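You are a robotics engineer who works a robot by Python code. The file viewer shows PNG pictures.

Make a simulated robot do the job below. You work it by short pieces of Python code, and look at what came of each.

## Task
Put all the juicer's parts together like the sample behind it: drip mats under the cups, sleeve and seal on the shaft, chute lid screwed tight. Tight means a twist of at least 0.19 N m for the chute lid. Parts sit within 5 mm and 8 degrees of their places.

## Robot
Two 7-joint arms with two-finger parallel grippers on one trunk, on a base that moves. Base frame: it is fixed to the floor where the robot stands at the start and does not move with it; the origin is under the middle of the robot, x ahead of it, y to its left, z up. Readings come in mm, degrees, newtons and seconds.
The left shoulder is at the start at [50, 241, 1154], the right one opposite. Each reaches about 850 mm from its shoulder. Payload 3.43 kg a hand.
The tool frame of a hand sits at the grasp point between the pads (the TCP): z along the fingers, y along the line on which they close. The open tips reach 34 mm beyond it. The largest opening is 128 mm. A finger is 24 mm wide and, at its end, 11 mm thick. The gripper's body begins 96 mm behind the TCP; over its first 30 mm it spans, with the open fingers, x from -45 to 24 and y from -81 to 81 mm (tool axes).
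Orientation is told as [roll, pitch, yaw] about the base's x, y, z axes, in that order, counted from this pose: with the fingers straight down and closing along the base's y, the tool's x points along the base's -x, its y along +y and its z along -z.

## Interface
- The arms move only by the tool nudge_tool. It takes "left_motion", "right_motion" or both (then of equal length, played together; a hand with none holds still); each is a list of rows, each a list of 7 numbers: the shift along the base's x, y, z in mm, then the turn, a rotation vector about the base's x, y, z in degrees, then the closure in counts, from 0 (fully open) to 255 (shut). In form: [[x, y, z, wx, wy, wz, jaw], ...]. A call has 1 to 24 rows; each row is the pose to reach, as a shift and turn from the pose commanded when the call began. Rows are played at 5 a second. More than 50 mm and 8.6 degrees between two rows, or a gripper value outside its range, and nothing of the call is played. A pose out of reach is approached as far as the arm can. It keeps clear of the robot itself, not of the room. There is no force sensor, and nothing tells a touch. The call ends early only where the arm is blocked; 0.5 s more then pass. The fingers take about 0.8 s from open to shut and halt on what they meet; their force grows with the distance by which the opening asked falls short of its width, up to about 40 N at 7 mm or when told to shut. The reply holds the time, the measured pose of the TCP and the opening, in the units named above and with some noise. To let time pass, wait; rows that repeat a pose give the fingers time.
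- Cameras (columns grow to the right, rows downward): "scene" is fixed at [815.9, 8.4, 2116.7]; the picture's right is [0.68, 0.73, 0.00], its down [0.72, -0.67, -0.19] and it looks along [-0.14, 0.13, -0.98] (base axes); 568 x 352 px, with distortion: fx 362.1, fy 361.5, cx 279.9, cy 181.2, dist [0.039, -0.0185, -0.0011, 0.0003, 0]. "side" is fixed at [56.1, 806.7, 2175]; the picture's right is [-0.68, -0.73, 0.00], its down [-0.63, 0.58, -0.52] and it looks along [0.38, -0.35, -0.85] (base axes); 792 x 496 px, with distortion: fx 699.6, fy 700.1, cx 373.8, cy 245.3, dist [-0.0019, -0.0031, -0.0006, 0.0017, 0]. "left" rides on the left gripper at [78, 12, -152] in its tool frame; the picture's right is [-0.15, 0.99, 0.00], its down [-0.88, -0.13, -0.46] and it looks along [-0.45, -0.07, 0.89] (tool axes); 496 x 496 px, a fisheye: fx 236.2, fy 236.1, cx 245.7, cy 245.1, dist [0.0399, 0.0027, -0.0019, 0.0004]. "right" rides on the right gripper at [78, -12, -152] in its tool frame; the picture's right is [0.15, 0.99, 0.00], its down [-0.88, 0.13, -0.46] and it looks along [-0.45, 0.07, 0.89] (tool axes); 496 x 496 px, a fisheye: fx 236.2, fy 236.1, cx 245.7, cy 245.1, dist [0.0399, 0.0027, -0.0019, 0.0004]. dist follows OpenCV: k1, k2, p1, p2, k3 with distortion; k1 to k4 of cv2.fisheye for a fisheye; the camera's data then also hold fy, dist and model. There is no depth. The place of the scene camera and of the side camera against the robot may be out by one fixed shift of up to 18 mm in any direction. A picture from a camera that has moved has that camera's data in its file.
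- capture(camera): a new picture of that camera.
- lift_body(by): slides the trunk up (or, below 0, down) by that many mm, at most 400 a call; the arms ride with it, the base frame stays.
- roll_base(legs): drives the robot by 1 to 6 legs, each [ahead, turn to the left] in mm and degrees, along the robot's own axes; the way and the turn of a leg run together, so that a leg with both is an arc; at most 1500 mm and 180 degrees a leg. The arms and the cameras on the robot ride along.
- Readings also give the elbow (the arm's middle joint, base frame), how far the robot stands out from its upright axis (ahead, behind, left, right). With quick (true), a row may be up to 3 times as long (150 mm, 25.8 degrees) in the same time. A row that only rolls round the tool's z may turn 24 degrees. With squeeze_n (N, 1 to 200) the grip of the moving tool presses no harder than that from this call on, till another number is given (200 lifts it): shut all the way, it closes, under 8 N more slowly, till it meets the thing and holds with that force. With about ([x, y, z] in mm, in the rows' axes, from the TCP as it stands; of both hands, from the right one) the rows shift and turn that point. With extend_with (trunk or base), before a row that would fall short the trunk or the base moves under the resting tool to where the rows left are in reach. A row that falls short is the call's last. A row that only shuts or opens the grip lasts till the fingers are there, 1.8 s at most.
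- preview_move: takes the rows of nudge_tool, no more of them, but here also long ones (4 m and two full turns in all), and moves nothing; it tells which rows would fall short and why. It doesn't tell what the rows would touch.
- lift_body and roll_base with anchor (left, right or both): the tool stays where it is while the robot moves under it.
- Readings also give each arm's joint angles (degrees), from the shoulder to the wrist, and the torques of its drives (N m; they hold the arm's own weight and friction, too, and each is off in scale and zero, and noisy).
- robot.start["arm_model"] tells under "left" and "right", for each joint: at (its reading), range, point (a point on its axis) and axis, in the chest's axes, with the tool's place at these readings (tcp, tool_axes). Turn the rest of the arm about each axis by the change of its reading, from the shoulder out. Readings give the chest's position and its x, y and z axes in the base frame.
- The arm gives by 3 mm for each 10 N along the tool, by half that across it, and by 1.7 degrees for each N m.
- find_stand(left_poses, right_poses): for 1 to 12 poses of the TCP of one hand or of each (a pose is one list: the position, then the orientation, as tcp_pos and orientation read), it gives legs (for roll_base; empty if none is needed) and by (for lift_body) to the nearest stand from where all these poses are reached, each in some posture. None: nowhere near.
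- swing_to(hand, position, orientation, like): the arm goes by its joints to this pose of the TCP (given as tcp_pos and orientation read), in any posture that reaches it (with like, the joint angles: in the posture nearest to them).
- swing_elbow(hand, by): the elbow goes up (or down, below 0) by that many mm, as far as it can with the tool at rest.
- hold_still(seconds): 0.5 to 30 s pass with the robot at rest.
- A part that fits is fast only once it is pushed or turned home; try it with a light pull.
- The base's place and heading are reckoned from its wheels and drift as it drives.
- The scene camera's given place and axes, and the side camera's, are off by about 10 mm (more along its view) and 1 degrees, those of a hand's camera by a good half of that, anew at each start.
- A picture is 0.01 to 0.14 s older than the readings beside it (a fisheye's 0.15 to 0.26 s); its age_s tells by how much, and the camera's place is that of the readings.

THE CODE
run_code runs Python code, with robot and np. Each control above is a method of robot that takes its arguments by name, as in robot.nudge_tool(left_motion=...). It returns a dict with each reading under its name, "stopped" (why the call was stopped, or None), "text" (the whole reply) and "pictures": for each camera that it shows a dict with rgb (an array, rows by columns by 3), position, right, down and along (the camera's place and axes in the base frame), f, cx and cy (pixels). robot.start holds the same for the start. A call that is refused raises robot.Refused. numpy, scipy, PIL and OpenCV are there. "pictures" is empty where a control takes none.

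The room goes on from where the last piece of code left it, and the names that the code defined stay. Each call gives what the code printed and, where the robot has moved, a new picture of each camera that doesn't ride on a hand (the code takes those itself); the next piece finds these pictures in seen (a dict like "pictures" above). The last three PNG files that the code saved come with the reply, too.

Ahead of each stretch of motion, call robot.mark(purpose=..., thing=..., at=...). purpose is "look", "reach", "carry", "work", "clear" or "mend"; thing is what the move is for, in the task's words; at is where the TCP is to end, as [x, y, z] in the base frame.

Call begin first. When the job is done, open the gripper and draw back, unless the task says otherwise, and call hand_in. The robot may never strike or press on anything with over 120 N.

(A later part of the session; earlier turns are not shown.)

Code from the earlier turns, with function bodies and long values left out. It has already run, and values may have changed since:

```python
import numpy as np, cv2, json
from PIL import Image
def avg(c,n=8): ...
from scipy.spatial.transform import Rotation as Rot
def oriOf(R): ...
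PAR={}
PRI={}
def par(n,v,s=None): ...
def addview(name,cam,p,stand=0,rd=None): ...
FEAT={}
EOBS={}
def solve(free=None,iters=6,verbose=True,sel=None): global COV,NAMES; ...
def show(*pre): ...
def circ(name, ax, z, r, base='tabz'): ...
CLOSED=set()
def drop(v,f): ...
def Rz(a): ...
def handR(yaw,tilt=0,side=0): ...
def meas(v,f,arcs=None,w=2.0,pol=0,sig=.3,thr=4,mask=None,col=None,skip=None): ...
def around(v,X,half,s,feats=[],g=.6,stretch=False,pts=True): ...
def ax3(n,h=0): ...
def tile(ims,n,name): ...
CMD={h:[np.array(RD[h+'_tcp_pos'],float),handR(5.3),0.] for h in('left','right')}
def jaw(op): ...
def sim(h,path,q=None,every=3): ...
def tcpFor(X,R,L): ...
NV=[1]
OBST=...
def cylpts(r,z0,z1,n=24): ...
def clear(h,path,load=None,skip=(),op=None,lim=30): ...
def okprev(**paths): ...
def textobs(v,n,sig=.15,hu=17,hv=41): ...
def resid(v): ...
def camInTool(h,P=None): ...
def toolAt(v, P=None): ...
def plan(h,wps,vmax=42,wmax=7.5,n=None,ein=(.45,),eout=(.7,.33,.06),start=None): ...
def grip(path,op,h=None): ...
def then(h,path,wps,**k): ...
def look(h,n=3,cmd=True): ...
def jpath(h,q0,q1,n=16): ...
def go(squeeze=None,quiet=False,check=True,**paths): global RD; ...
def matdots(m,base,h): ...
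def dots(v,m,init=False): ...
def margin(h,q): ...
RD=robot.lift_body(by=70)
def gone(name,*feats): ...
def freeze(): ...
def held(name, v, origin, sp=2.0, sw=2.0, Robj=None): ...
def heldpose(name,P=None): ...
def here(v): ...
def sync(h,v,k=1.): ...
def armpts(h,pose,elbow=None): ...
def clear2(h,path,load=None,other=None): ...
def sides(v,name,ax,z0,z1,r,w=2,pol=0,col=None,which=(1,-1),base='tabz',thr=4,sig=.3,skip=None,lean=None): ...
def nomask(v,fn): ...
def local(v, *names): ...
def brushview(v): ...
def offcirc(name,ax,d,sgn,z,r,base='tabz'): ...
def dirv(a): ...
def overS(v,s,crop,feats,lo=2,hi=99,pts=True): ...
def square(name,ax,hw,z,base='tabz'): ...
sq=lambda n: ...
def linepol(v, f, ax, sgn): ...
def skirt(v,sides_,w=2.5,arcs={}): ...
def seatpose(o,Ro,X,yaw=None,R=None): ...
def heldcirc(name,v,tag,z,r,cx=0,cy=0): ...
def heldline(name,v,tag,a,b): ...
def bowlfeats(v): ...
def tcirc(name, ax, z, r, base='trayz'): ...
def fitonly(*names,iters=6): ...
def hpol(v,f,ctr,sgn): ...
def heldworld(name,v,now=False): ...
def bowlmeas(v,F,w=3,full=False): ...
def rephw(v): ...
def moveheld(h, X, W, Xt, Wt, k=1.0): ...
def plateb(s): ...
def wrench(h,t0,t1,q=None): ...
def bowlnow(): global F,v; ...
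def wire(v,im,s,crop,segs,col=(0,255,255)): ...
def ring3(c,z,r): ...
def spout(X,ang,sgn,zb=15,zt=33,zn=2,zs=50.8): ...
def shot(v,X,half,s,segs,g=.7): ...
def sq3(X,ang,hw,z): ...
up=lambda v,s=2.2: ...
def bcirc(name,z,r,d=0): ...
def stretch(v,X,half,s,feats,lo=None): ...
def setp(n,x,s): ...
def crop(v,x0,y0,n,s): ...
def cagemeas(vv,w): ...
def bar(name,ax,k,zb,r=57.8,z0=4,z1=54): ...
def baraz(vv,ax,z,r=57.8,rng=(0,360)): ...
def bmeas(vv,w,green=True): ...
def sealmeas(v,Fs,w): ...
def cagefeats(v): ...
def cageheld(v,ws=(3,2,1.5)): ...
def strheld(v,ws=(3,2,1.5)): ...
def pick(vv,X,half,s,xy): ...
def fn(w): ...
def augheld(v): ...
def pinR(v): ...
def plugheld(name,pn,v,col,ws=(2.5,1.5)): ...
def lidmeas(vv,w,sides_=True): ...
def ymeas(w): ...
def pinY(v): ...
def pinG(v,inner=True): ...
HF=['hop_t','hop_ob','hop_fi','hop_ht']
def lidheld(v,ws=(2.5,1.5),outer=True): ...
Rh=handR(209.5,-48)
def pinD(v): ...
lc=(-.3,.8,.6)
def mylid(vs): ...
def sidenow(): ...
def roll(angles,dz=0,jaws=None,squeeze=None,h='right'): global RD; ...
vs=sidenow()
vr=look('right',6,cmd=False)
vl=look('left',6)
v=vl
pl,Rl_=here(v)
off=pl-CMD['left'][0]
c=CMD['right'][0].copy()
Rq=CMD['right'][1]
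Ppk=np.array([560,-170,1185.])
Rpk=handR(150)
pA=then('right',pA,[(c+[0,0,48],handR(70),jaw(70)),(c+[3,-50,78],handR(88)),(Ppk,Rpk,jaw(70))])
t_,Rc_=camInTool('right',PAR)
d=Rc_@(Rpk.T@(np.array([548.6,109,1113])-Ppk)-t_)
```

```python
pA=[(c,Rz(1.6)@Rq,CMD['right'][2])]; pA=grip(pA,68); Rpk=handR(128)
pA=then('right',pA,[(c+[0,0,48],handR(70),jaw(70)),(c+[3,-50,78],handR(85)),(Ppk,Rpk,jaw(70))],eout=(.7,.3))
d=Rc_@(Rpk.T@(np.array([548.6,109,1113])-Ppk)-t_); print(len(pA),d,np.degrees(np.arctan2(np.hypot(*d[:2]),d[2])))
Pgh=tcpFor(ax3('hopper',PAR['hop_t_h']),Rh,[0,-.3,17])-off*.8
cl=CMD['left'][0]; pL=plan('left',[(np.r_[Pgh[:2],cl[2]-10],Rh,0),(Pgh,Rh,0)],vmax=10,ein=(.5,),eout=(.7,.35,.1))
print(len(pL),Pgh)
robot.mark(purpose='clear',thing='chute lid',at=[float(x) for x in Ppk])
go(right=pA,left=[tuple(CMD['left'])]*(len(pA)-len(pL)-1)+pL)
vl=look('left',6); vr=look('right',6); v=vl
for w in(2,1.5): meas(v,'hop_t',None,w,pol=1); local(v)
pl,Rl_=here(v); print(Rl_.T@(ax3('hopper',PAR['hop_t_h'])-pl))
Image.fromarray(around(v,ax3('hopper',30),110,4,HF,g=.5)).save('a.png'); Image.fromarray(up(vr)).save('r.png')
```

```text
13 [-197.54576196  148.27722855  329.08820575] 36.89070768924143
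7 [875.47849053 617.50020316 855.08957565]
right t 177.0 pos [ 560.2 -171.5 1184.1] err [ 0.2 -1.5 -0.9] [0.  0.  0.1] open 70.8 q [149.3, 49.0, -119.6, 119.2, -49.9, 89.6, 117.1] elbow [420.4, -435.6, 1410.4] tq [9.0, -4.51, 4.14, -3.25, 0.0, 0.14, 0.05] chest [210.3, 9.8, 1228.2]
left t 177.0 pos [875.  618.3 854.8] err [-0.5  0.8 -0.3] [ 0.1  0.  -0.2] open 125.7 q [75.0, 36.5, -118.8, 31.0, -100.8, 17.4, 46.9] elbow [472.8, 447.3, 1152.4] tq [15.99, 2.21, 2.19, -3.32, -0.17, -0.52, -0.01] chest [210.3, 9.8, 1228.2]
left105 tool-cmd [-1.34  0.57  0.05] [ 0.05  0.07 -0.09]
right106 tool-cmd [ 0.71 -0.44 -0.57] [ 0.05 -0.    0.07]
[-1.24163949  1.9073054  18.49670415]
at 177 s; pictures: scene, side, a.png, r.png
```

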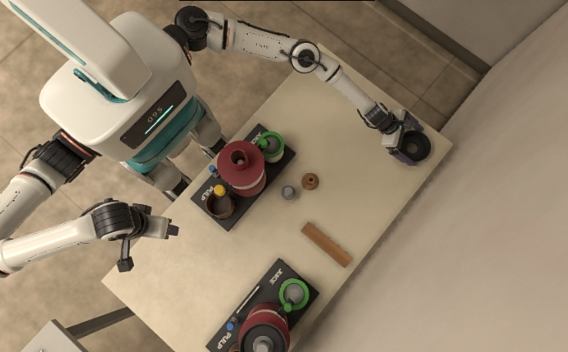

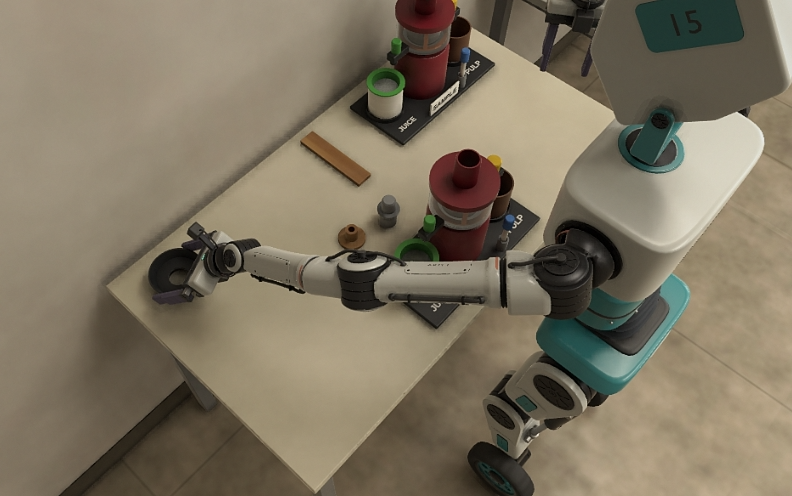

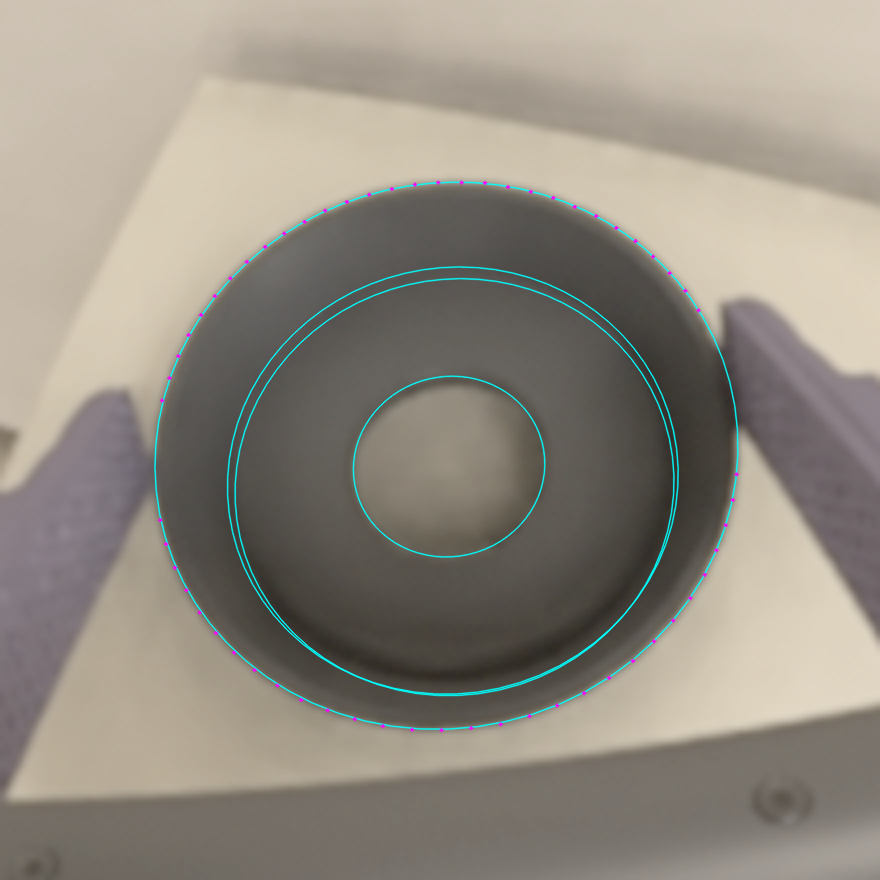

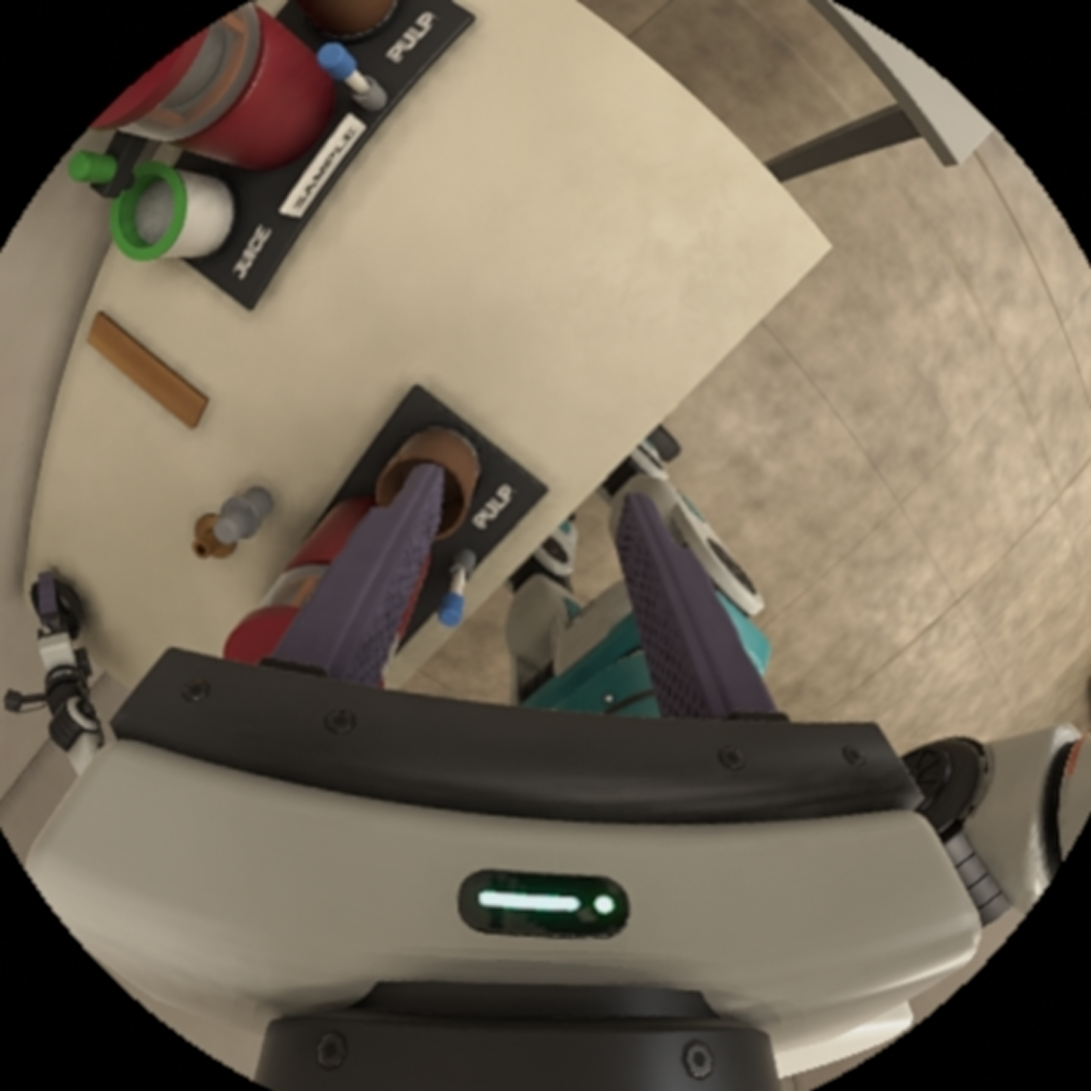

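```python
pL=[(CMD['left'][0]+Rh@np.array([-.5,1.5,.5]),Rh,jaw(110))]; pL=pL+pL[:1]
robot.mark(purpose='reach',thing='hopper',at=[float(x) for x in pL[-1][0]])
go(left=pL)
vl=look('left',6); v=vl
pl,Rl_=toolAt(v); held('Hh',v,Rl_.T@(ax3('hopper')-pl),2,.5,Rl_.T)
def hopheld(v,ws=(3,2,1.5)):
    F={k:heldcirc('Hh',v,k,*a) for k,a in dict(t=('hop_t_h','hop_t_r'),ht=('hop_f_h','hop_h_r'),fi=('hop_f_h','hop_fi_r'),b=(0,25.7)).items()}
    for k in list(EOBS):
        if k[1].startswith('Hh.'): drop(*k)
    for w in ws: meas(v,F['t'],None,w,pol=1,thr=3); meas(v,F['ht'],[(-75,75)],w,pol=-1,thr=1); fitonly('Hh')
    show('Hh'); X,W=heldworld('Hh',v,True); e=Rot.from_matrix(W).as_euler('zyx',degrees=True); print('hopper',X.round(2),'up',W[:,2].round(4)); return X,W,F
X,W,F=hopheld(v); Hh=heldpose('Hh')[0]
Image.fromarray(around(v,ax3('hopper',30),110,4,list(F.values()),g=.5)).save('a.png')
par('CH_x',548.8,1); par('CH_y',109,1); par('CH_t_h',312,1.5); circ('CH_o','CH','CH_t_h','lid_c_r'); circ('CH_i','CH','CH_t_h','lid_ci_r'); par('CH_l_h',312-65.6,1.5); circ('CH_l','CH','CH_l_h','lid_t_r'); circ('CH_b','CH','CH_l_h','lid_c_r')
vs=sidenow(); NV[0]+=1; vc=f'scene{NV[0]}'; addview(vc,'scene',avg('scene',8),1,RD)
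tile([around(vs,[548,109,1060],50,7,['CH_o','CH_i','CH_l']),around(vc,[548,109,1060],50,7,['CH_o','CH_i','CH_l'])],2,'b.png')
gone('hopper')
RhJ=handR(100,-48); PhJ=tcpFor([548.8,109,1123],RhJ,Hh); cl=CMD['left'][0]
pL=plan('left',[(cl+[-10,-7,50],Rh),((710,410,1125),handR(168,-48)),(PhJ+[12,40,34],handR(110,-48)),(PhJ+[0,1,12],handR(100.5,-48)),(PhJ,RhJ)],ein=(.35,.7),eout=(.7,.4,.15,.03))
Ro=heldpose('Hh')[1]; ldh=Hh+np.vstack([cylpts(60,13,40),cylpts(30,0,13)])@Ro.T
print(len(pL)); clear('left',pL,ldh,op=118); clear2('left',pL,ldh); okprev(left=pL)
```

```text
left t 177.6 pos [876.  616.7 855.6] err [-0.2  0.5  1.2] [ 0.1  0.1 -0.1] open 118.0 q [74.7, 36.1, -118.4, 30.2, -99.9, 17.5, 45.9] elbow [469.9, 444.7, 1150.1] tq [14.53, 1.27, 2.5, -2.89, 0.03, -0.3, -0.09] chest [210.2, 9.4, 1228.2]
left107 tool-cmd [-0.44  0.49  1.73] [ 0.08  0.03 -0.07]
Hh_hx=-31.3(0.2) Hh_wx=-0.0(0.4) Hh_hy=-0.1(0.2) Hh_wy=0.1(0.4) Hh_hz=44.4(0.4) Hh_wz=-0.0(0.4)
hopper [886.19 622.8  803.18] up [-0.0011  0.      1.    ]
23
clear 23 rows {'load/table': (4.4, 0.0), 'load/chuteJ': (10.4, 22.7), 'finger/table': (25.7, 0.0)}
hands apart (175, 19)
at 178 s; pictures: scene, side, a.png, b.png
```

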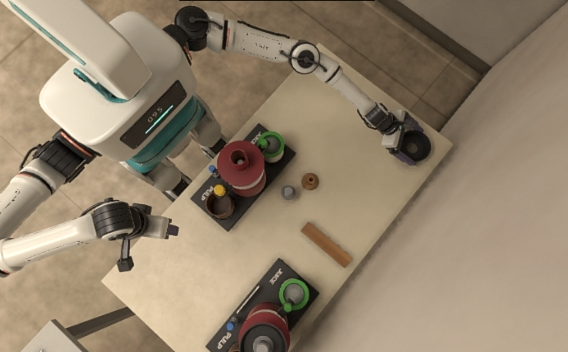

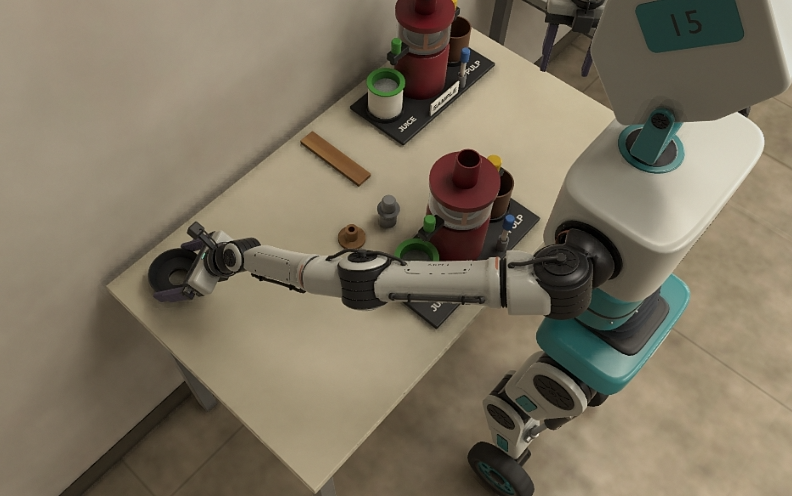

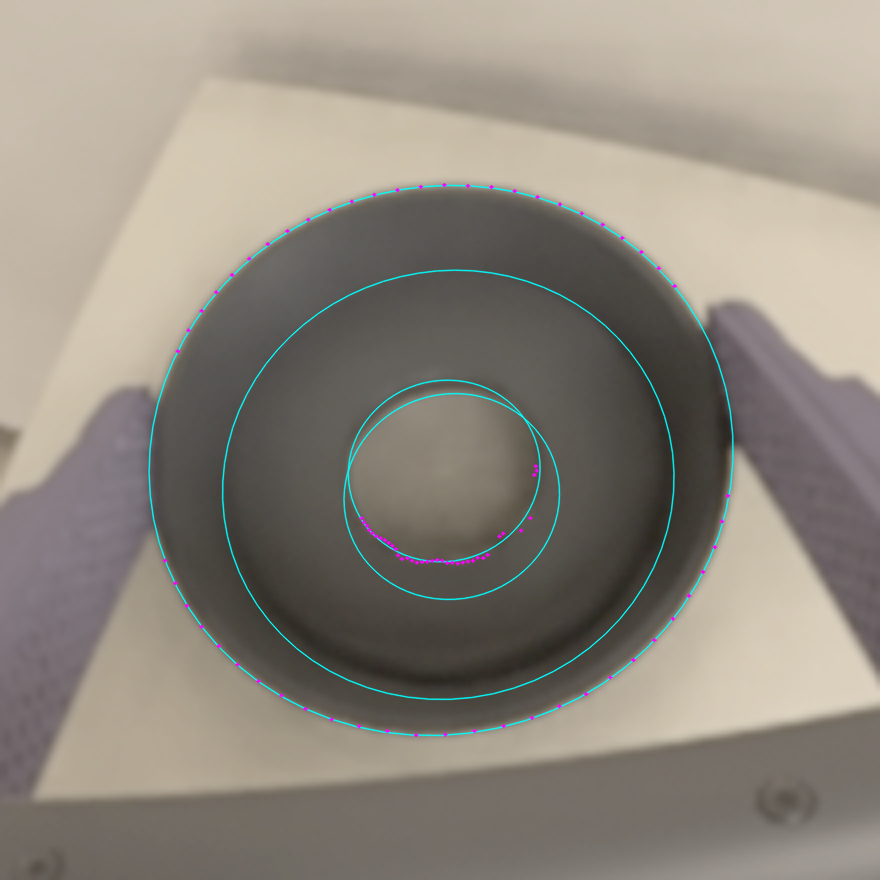

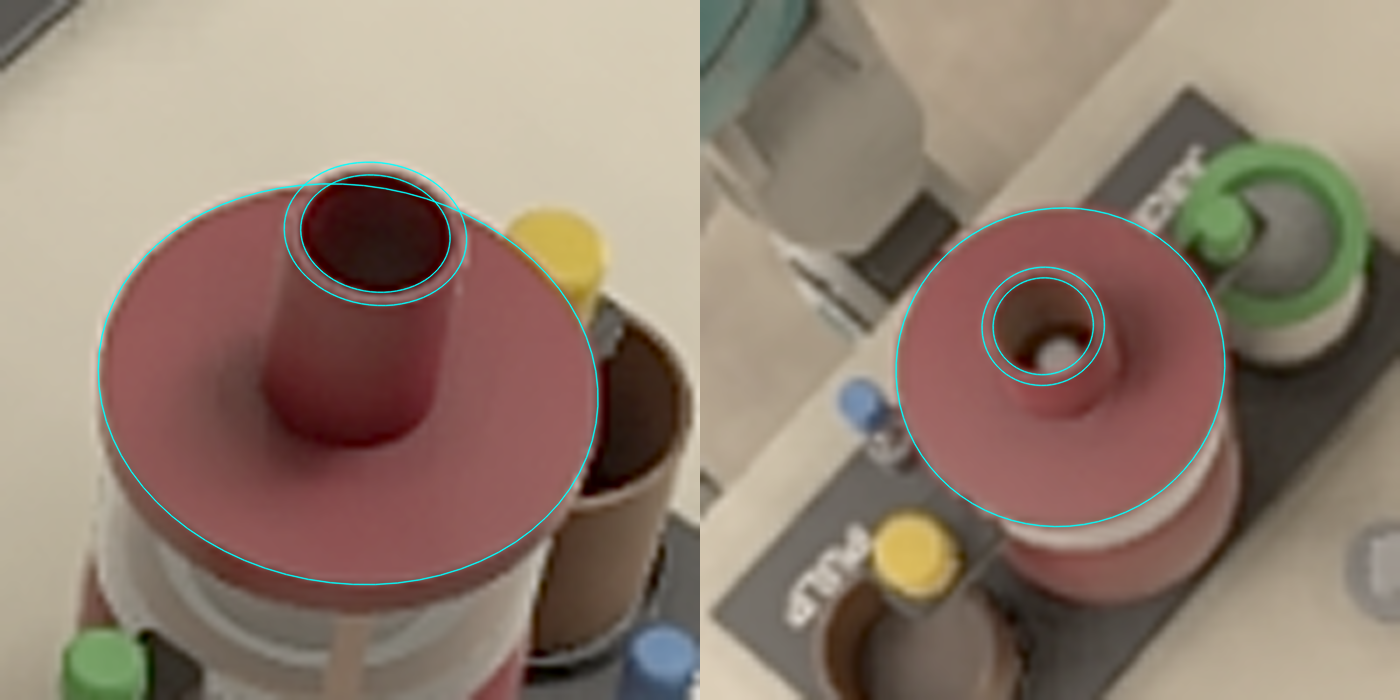

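```python
robot.mark(purpose='carry',thing='hopper',at=[float(x) for x in PhJ])
go(left=pL)
vl=look('left',8); v=vl; Image.fromarray(up(vl)).save('l.png')
for a in 'xyz': PRI['Hh_w'+a]=(0,2)
X,W,F=hopheld(v)
Image.fromarray(around(v,X+[0,0,20],100,5,list(F.values())+['CH_o','CH_i','CH_l','CH_b'],g=.5)).save('a.png')
```

```text
left t 182.4 pos [ 546.7  120.5 1176.7] err [ 0.1 -0.3  0.8] [0.1 0.  0.3] open 118.0 q [121.6, 64.8, -102.1, 128.5, -48.4, 50.9, -28.6] elbow [341.8, 535.3, 1301.8] tq [8.47, -2.54, 5.54, -2.41, 0.37, -0.75, 0.02] chest [210.4, 9.6, 1228.4]
left110 tool-cmd [-0.38 -0.69  0.42] [0.05 0.04 0.14]
Hh_hx=-31.2(0.2) Hh_wx=0.1(1.5) Hh_hy=-0.1(0.2) Hh_wy=-0.3(0.8) Hh_hz=44.7(0.7) Hh_wz=0.1(1.4)
hopper [ 548.45  108.04 1123.26] up [ 4.0e-04 -5.6e-03  1.0e+00]
at 182 s; pictures: scene, side, l.png, a.png
```

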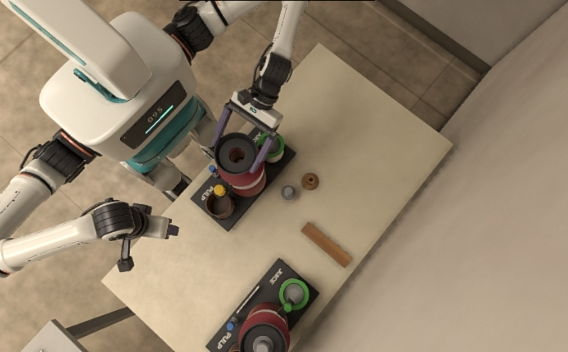

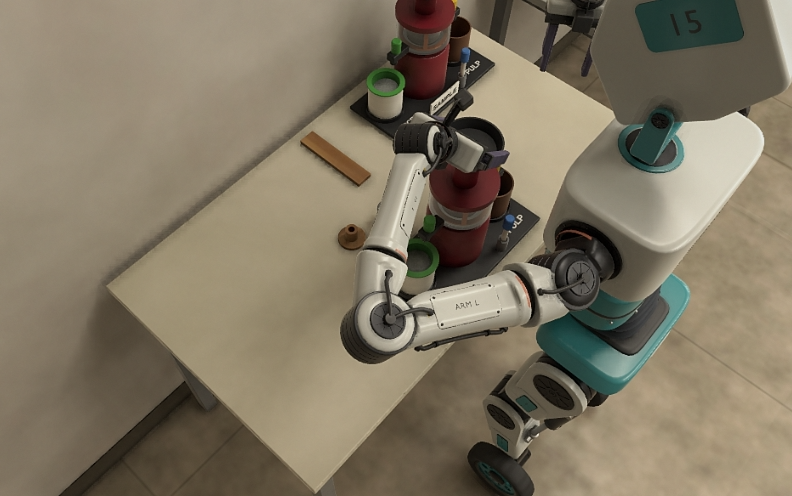

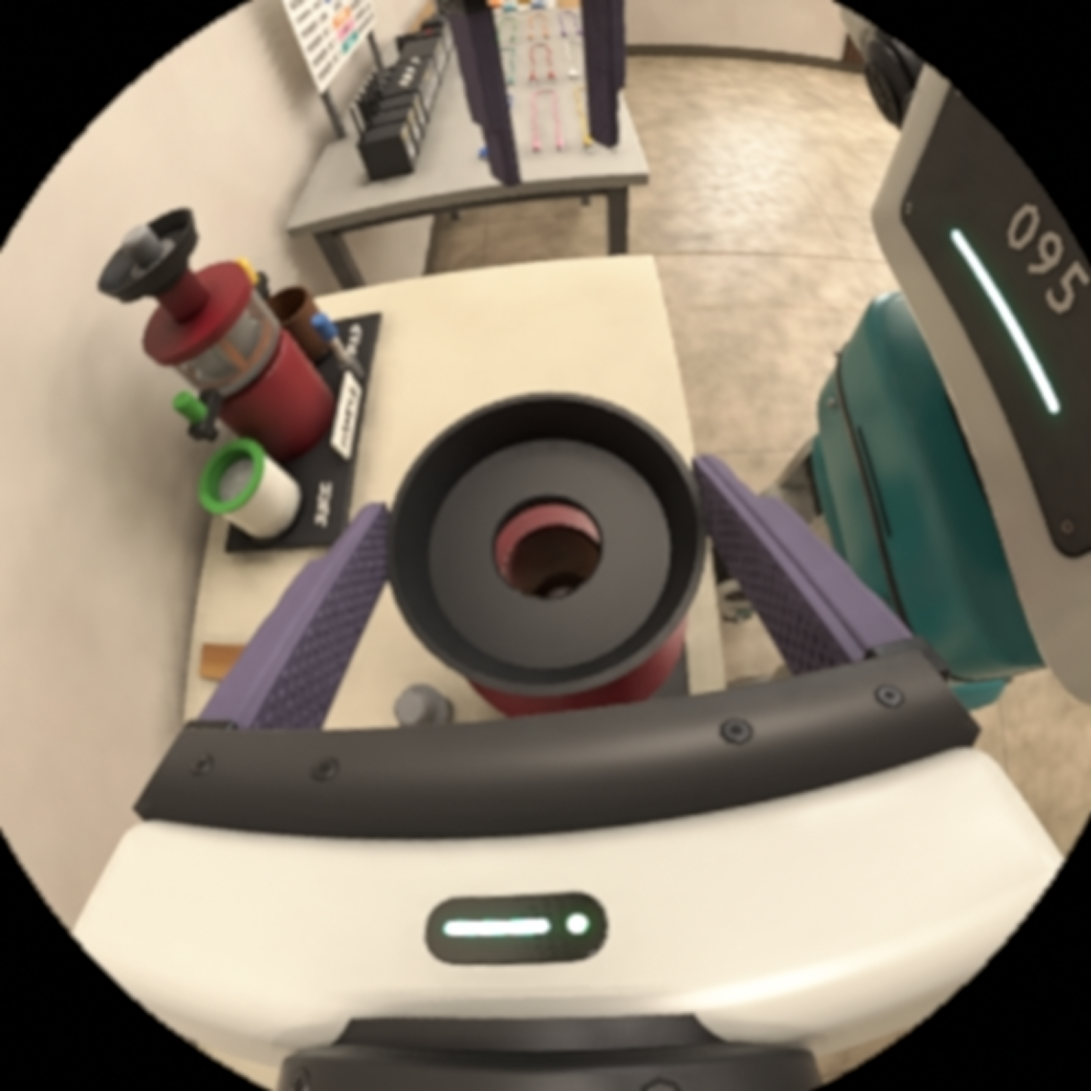

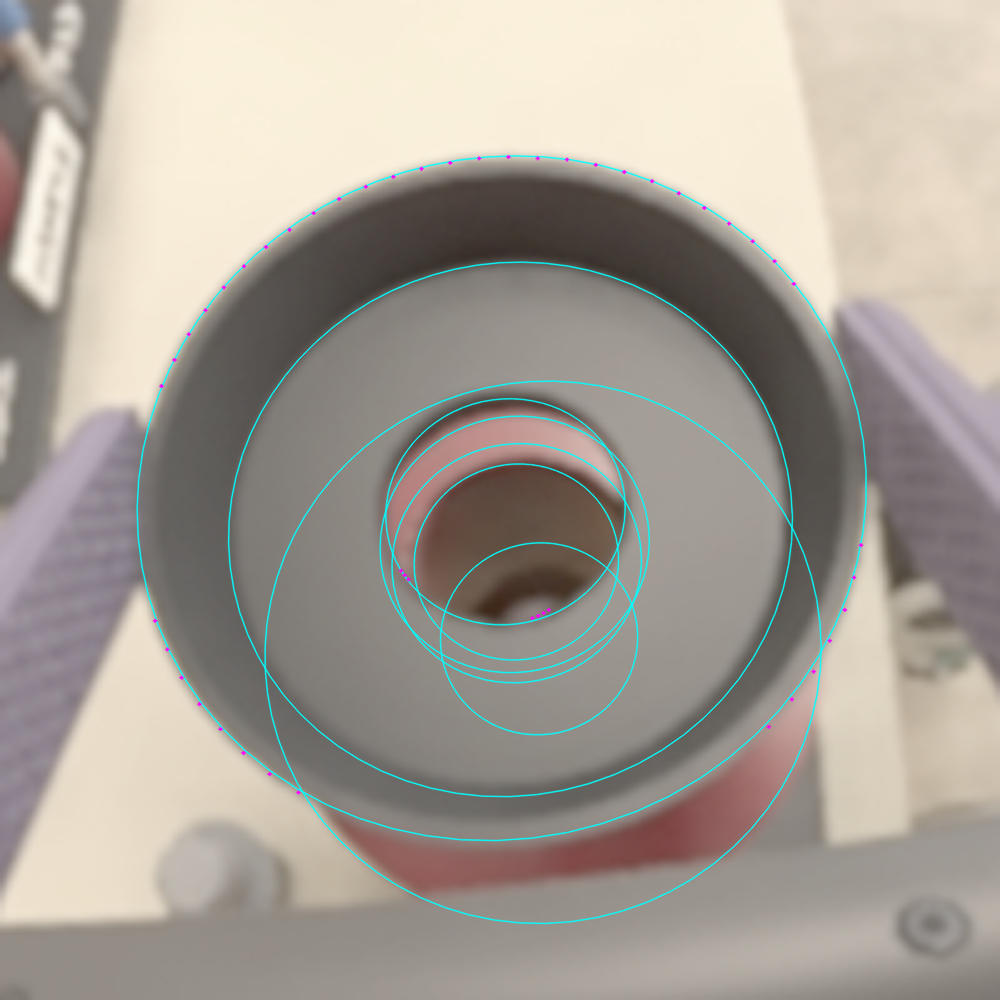

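```python
for w in(2,1.2):
    meas(vs,'CH_i',None,w,col=(1,.4,.4)); meas(vc,'CH_i',[(60,300)],w,col=(1,.3,.3)); meas(vs,'CH_l',[(70,120),(200,230)],w,col=lc); meas(vc,'CH_l',[(-20,140),(220,340)],w,col=lc); fitonly('CH')
show('CH')
def chutein(v):
    textobs(v,'tS'); local(v)
    for w in(2.5,1.5):
        meas(v,'CH_i',[(105,255)],w,col=(1,.5,.5)); nomask(v,lambda:meas(v,'CH_l',[(45,75),(285,320)],w,col=lc,thr=3))
        solve(free=lambda n:n.startswith(('CH_',v+'_')),sel=lambda a,f:(a==v and not f.startswith('H')) or f.startswith('CH_'),verbose=False)
    resid(v); show('CH'); show(v)
chutein(v)
def hopheld2(v):
    F={k:heldcirc('Hh',v,k,*a) for k,a in dict(t=('hop_t_h','hop_t_r'),ht=('hop_f_h','hop_h_r'),fi=('hop_f_h','hop_fi_r'),b=(0,25.7)).items()}
    for k in list(EOBS):
        if k[1].startswith('Hh.'): drop(*k)
    for w in(2,1.5): meas(v,F['t'],[(60,300)],w,pol=1,thr=3); meas(v,F['ht'],[(-60,60)],w,col=(-.6,.5,.5),thr=1); meas(v,F['fi'],[(120,240)],w,pol=-1,thr=2,sig=.6); fitonly('Hh')
    show('Hh'); X,W=heldworld('Hh',v,True); print('hopper',X.round(2),'up',W[:,2].round(4)); return X,W,F
X,W,F=hopheld2(v)
Image.fromarray(around(v,X+[0,0,20],100,5,list(F.values())+['CH_o','CH_i','CH_l'],g=.5)).save('a.png')
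```

```text
CH_x=549.1(0.2) CH_y=109.3(0.2) CH_t_h=313.2(0.5) CH_l_h=245.3(0.5)
tS [ 0.23 -1.11]; Hh.t@left110 42 -0.07 0.31; Hh.ht@left110 7 0.51 0.39; CH_i 38 -0.17 0.38; CH_l 40 -0.11 0.46; 
CH_x=548.8(0.2) CH_y=109.2(0.2) CH_t_h=313.8(0.4) CH_l_h=245.6(0.5)
left110_dx=0.5(0.2) left110_wx=0.0(0.0) left110_dy=0.5(0.3) left110_wy=-0.0(0.0) left110_dz=-0.5(0.3) left110_wz=-0.0(0.1)
Hh_hx=-31.3(0.2) Hh_wx=0.1(1.5) Hh_hy=-0.0(0.2) Hh_wy=-0.5(0.6) Hh_hz=44.1(0.5) Hh_wz=0.1(1.4)
hopper [ 548.88  109.18 1123.03] up [ 6.000e-04 -1.040e-02  9.999e-01]
at 182 s; pictures: a.png
```

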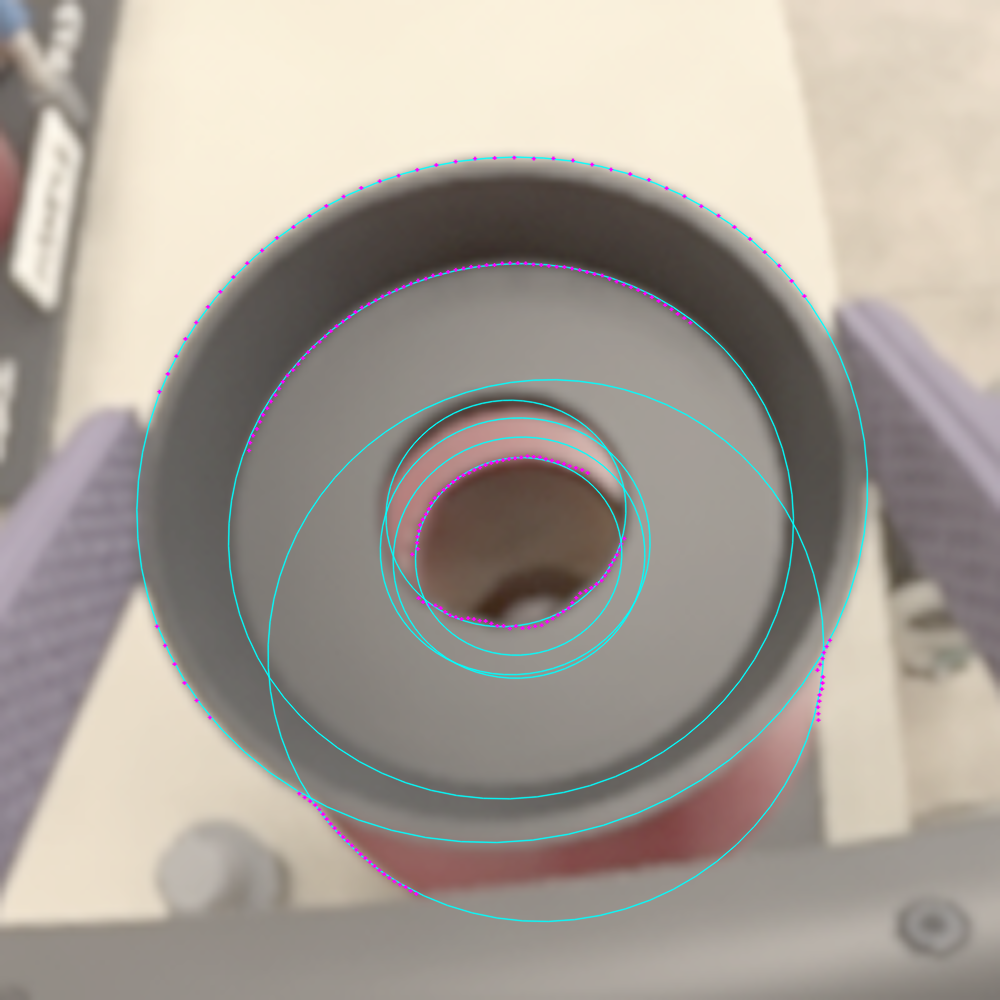

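```python
c=CMD['left'][0].copy(); j=CMD['left'][2]
pL=[(c+[0,0,z],RhJ,j) for z in(-3,-6.5,-9.5,-11,-11.3)]
T0=list(RD['left_joint torques'])
robot.mark(purpose='carry',thing='hopper',at=[float(x) for x in pL[-1][0]])
go(left=pL)
print(wrench('left',T0,RD['left_joint torques']))
vl=look('left',8); v=vl; chutein(v); X,W,F=hopheld2(v)
Image.fromarray(around(v,X+[0,0,20],100,5,list(F.values())+['CH_o','CH_i','CH_l'],g=.5)).save('a.png')
```

```text
left t 183.7 pos [ 545.8  121.3 1165.1] err [-0.8  0.5  0.5] [0.1 0.  0.4] open 118.0 q [120.4, 65.0, -102.9, 129.5, -50.0, 49.7, -28.5] elbow [341.0, 538.5, 1301.5] tq [8.82, -3.09, 5.49, -2.74, 0.45, -0.85, -0.05] chest [210.4, 9.6, 1228.4]
[-1.17  0.68 -0.66 -0.07 -0.16  0.26]
left111 tool-cmd [-1.42 -0.45  0.68] [0.11 0.07 0.22]
tS [ 0.12 -0.65]; CH_i 36 -0.32 0.37; CH_l 43 -0.13 0.47; 
CH_x=548.6(0.1) CH_y=109.3(0.1) CH_t_h=314.6(0.3) CH_l_h=245.9(0.4)
left111_dx=0.0(0.2) left111_wx=0.1(0.0) left111_dy=1.1(0.2) left111_wy=-0.0(0.0) left111_dz=-1.0(0.3) left111_wz=-0.0(0.1)
Hh_hx=-31.3(0.2) Hh_wx=0.3(1.5) Hh_hy=-0.0(0.2) Hh_wy=0.3(0.6) Hh_hz=44.1(0.6) Hh_wz=0.3(1.4)
hopper [ 547.22  110.36 1111.42] up [-4.6e-03 -2.0e-04  1.0e+00]
at 184 s; pictures: scene, side, a.png
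```

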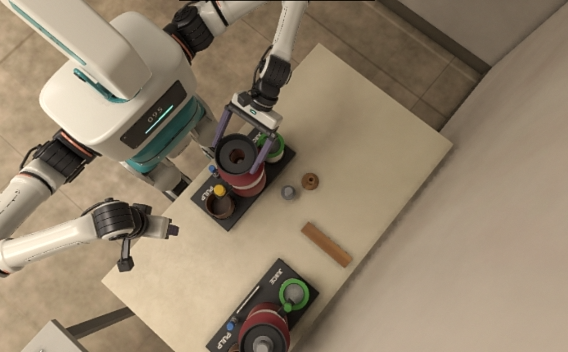

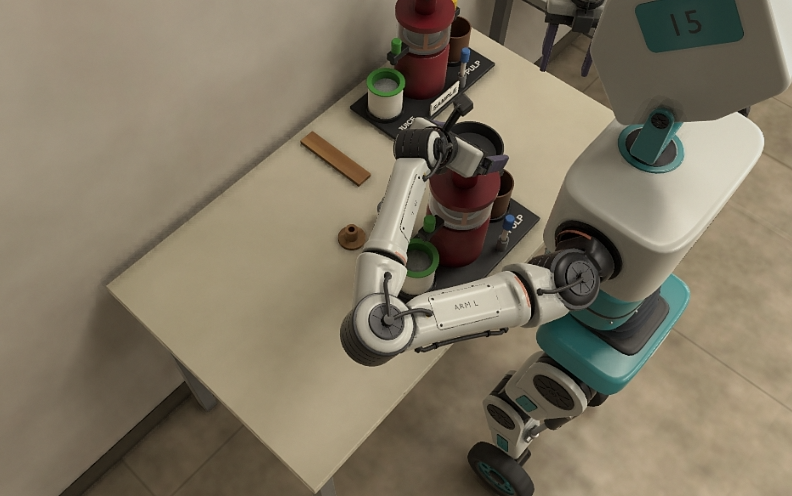

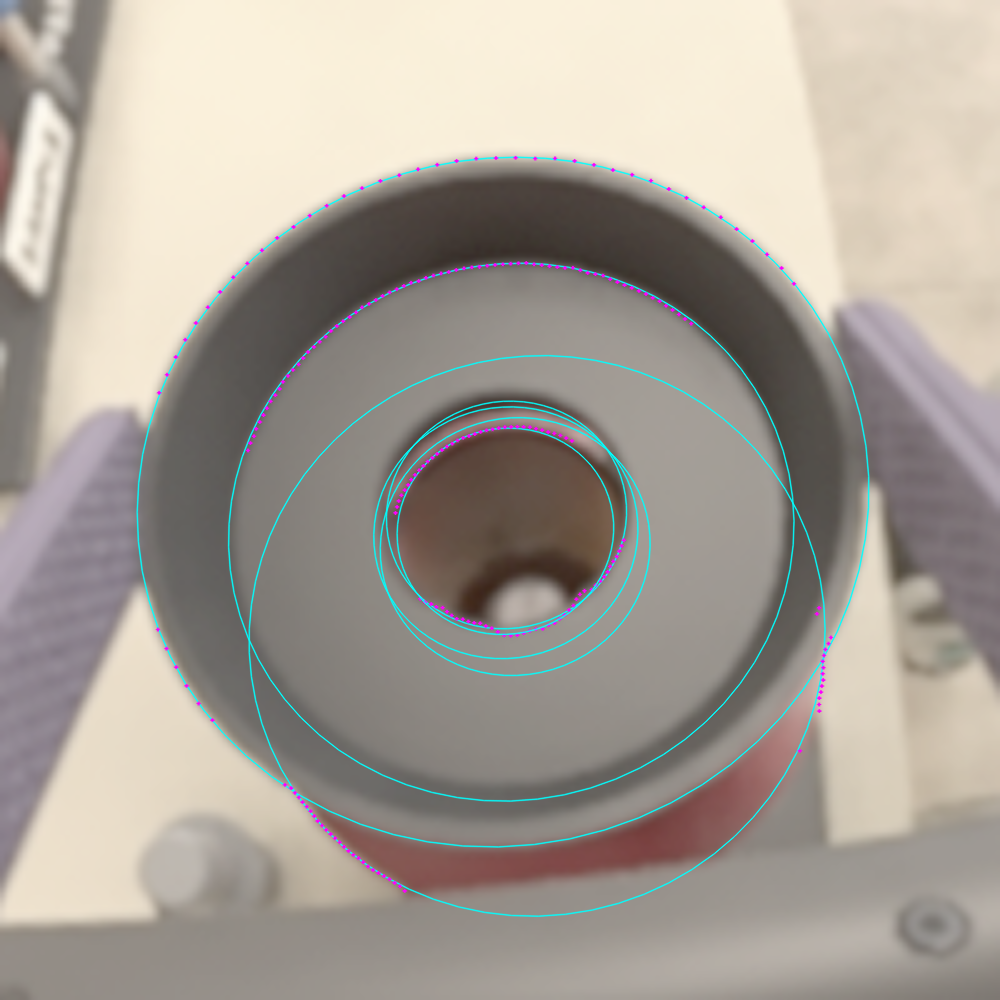

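```python
c=CMD['left'][0]+np.array([.9,-.6,0]); j=CMD['left'][2]
pL=[(c+[0,0,z],RhJ,j) for z in(-3,-7,-10,-11.5,-11.8)]
robot.mark(purpose='work',thing='hopper',at=[float(x) for x in pL[-1][0]])
go(left=pL)
print(wrench('left',T0,RD['left_joint torques']))
vl=look('left',8,cmd=False); v=vl; textobs(v,'tS'); local(v); X,W,F=hopheld2(v)
Image.fromarray(around(v,X+[0,0,20],100,5,list(F.values())+['CH_o','CH_i','CH_l'],g=.5)).save('a.png')
# the sample's hopper and pusher
par('SH_b_h',300,6); par('SP_t_h',350,10)
def scirc(name,zn,dz,r):
    def fn(P,t):
        t=np.atleast_1d(t); G=lambda k:P[k] if isinstance(k,str) else k
        return np.c_[P['SD_x']+G(r)*np.cos(t),P['SD_y']+G(r)*np.sin(t),np.full(len(t),P['tabz']+P[zn]+G(dz))]
    FEAT[name]=fn; CLOSED.add(name)
scirc('SH_t','SH_b_h','hop_t_h','hop_t_r'); scirc('SH_ob','SH_b_h','hop_ob_h','hop_ob_r'); scirc('SP_t','SP_t_h',0,16)
show('push')
tile([around(vv,[958,-183,1100],45,7,ff,g=.6) for vv in('left110',) for ff in([],['SH_t','SH_ob','SP_t','SD_b','SD_t'])],2,'b.png')
```

```text
left t 185.0 pos [ 547.2  120.7 1153.3] err [-0.3  0.5  0.5] [0.2 0.2 0.2] open 118.0 q [118.7, 65.3, -103.7, 130.0, -51.5, 48.5, -29.3] elbow [342.4, 537.4, 1294.7] tq [8.08, -2.62, 5.61, -2.24, 0.19, -1.13, -0.08] chest [210.1, 9.8, 1228.4]
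[-0.73  1.97  1.55  0.15  0.23 -0.08]
left112 tool-cmd [-0.35 -0.04  0.35] [0.19 0.18 0.14]
Hh_hx=-31.3(0.2) Hh_wx=0.0(1.5) Hh_hy=-0.0(0.2) Hh_wy=-0.6(0.6) Hh_hz=44.1(0.5) Hh_wz=0.0(1.4)
hopper [ 548.55  108.79 1100.12] up [ 0.0067 -0.0136  0.9999]
pusher_x=690.1 pusher_y=175.5 push_top_h=88.0 push_top_r=16.0 push_fl_h=52.0 push_fl_r=25.0 push_b_r=20.0
at 185 s; pictures: scene, side, a.png, b.png
```

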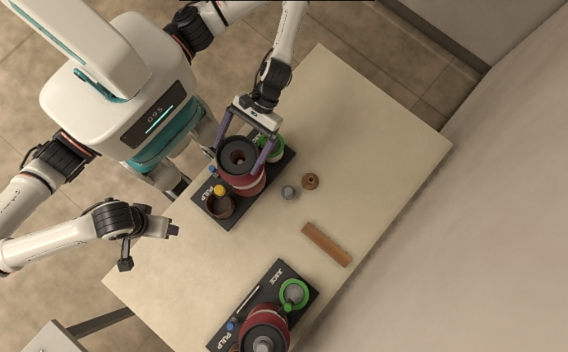

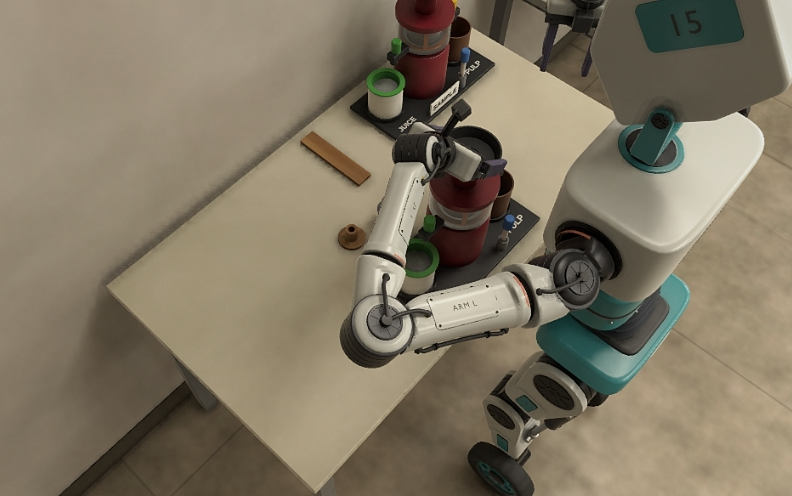

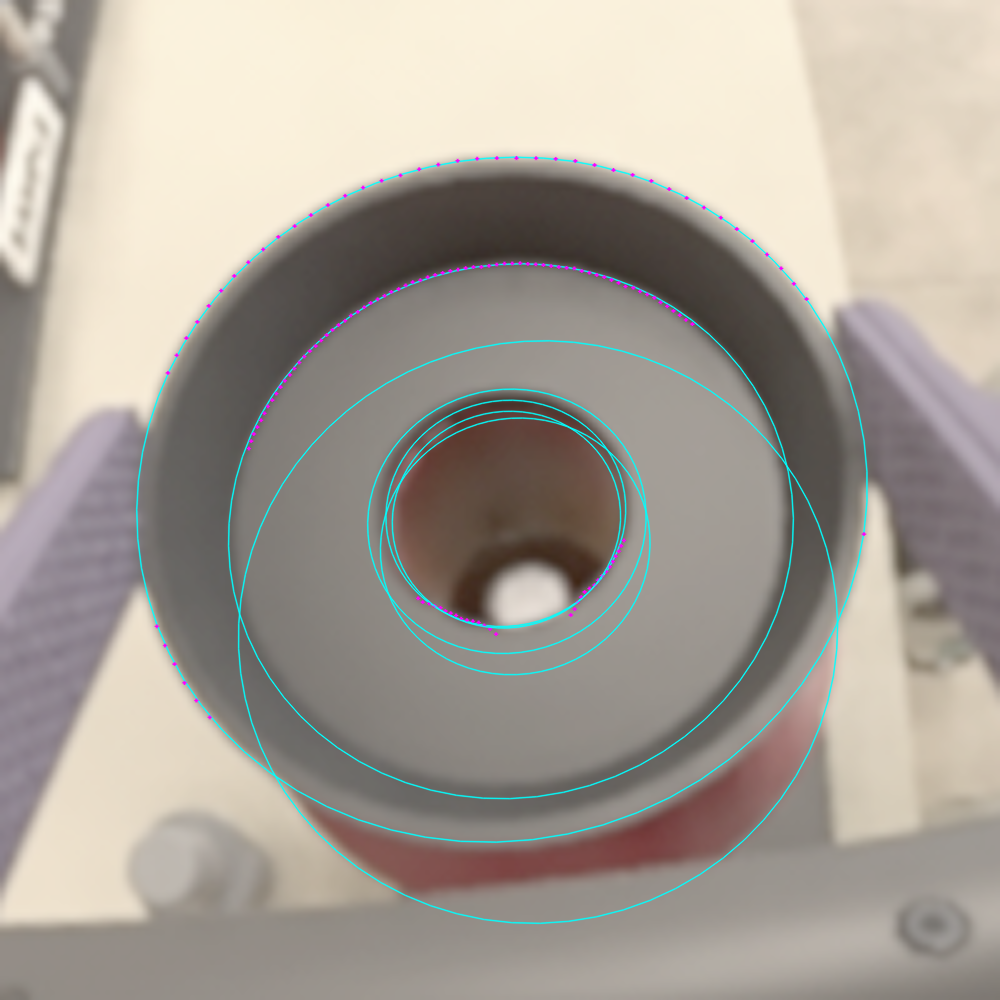

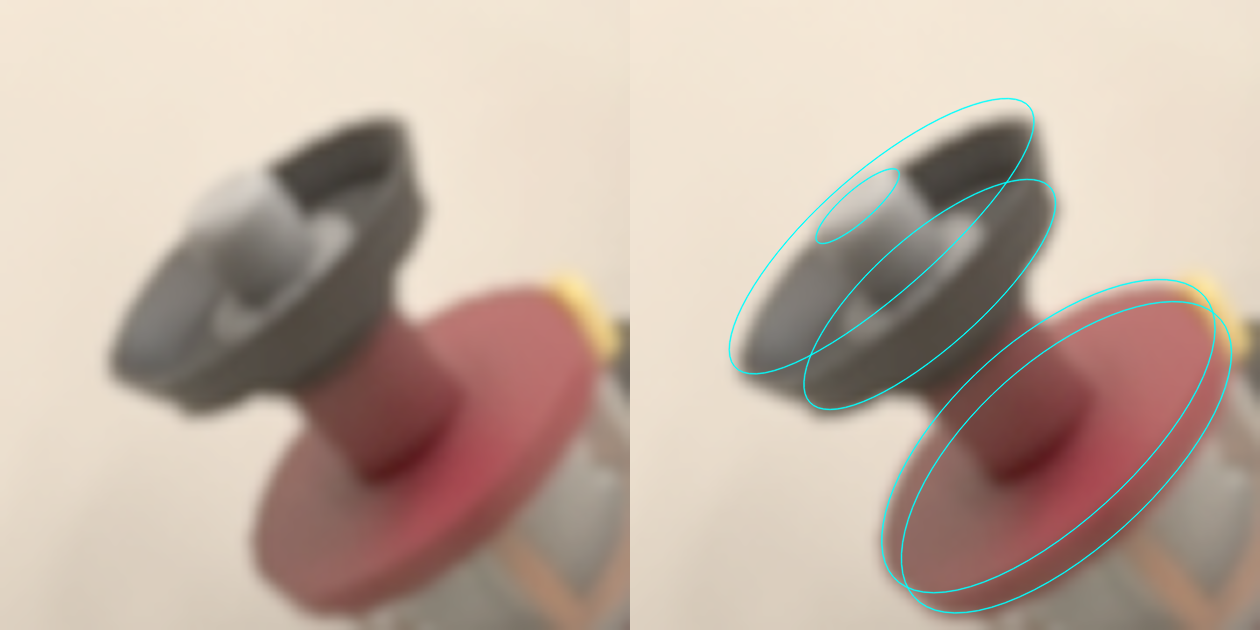

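```python
c=CMD['left'][0].copy(); j=CMD['left'][2]
pL=[(c+[0,0,z],RhJ,j) for z in(-2,-4.2,-5)]
robot.mark(purpose='work',thing='hopper',at=[float(x) for x in pL[-1][0]])
go(left=pL)
print(wrench('left',T0,RD['left_joint torques']))
vl=look('left',8,cmd=False); v=vl; textobs(v,'tS'); local(v); X,W,F=hopheld2(v)
Image.fromarray(around(v,X+[0,0,20],100,4,list(F.values())+['CH_o','CH_i','CH_l'],g=.5)).save('a.png')
print([k for k in EOBS if k[1].startswith('push')])
VP=['right34','right95','left37','left86','right74','right106','left69',vs]
tile([around(vv,ax3('pusher',45),30,6,['push_top','push_fl','push_b'],g=.8,pts=False) for vv in VP],4,'b.png')
```

```text
left t 185.8 pos [ 547.   120.9 1153.1] err [-0.5  0.7  5.3] [ 0.  -0.1  0.2] open 118.0 q [118.4, 65.6, -103.6, 130.0, -51.6, 48.2, -29.8] elbow [342.1, 538.7, 1292.3] tq [6.08, -2.8, 2.76, -1.62, -0.58, -0.18, 0.05] chest [209.1, 9.2, 1228.4]
[-1.54  2.09  9.82  0.14  0.34 -0.39]
left113 tool-cmd [-0.81  0.5   5.11] [-0.03 -0.08  0.2 ]
Hh_hx=-31.3(0.2) Hh_wx=0.0(1.5) Hh_hy=-0.0(0.2) Hh_wy=-0.5(0.6) Hh_hz=44.1(0.5) Hh_wz=0.0(1.4)
hopper [ 548.31  108.81 1100.04] up [ 0.0021 -0.0085  1.    ]
[]
at 186 s; pictures: scene, side, a.png, b.png
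```

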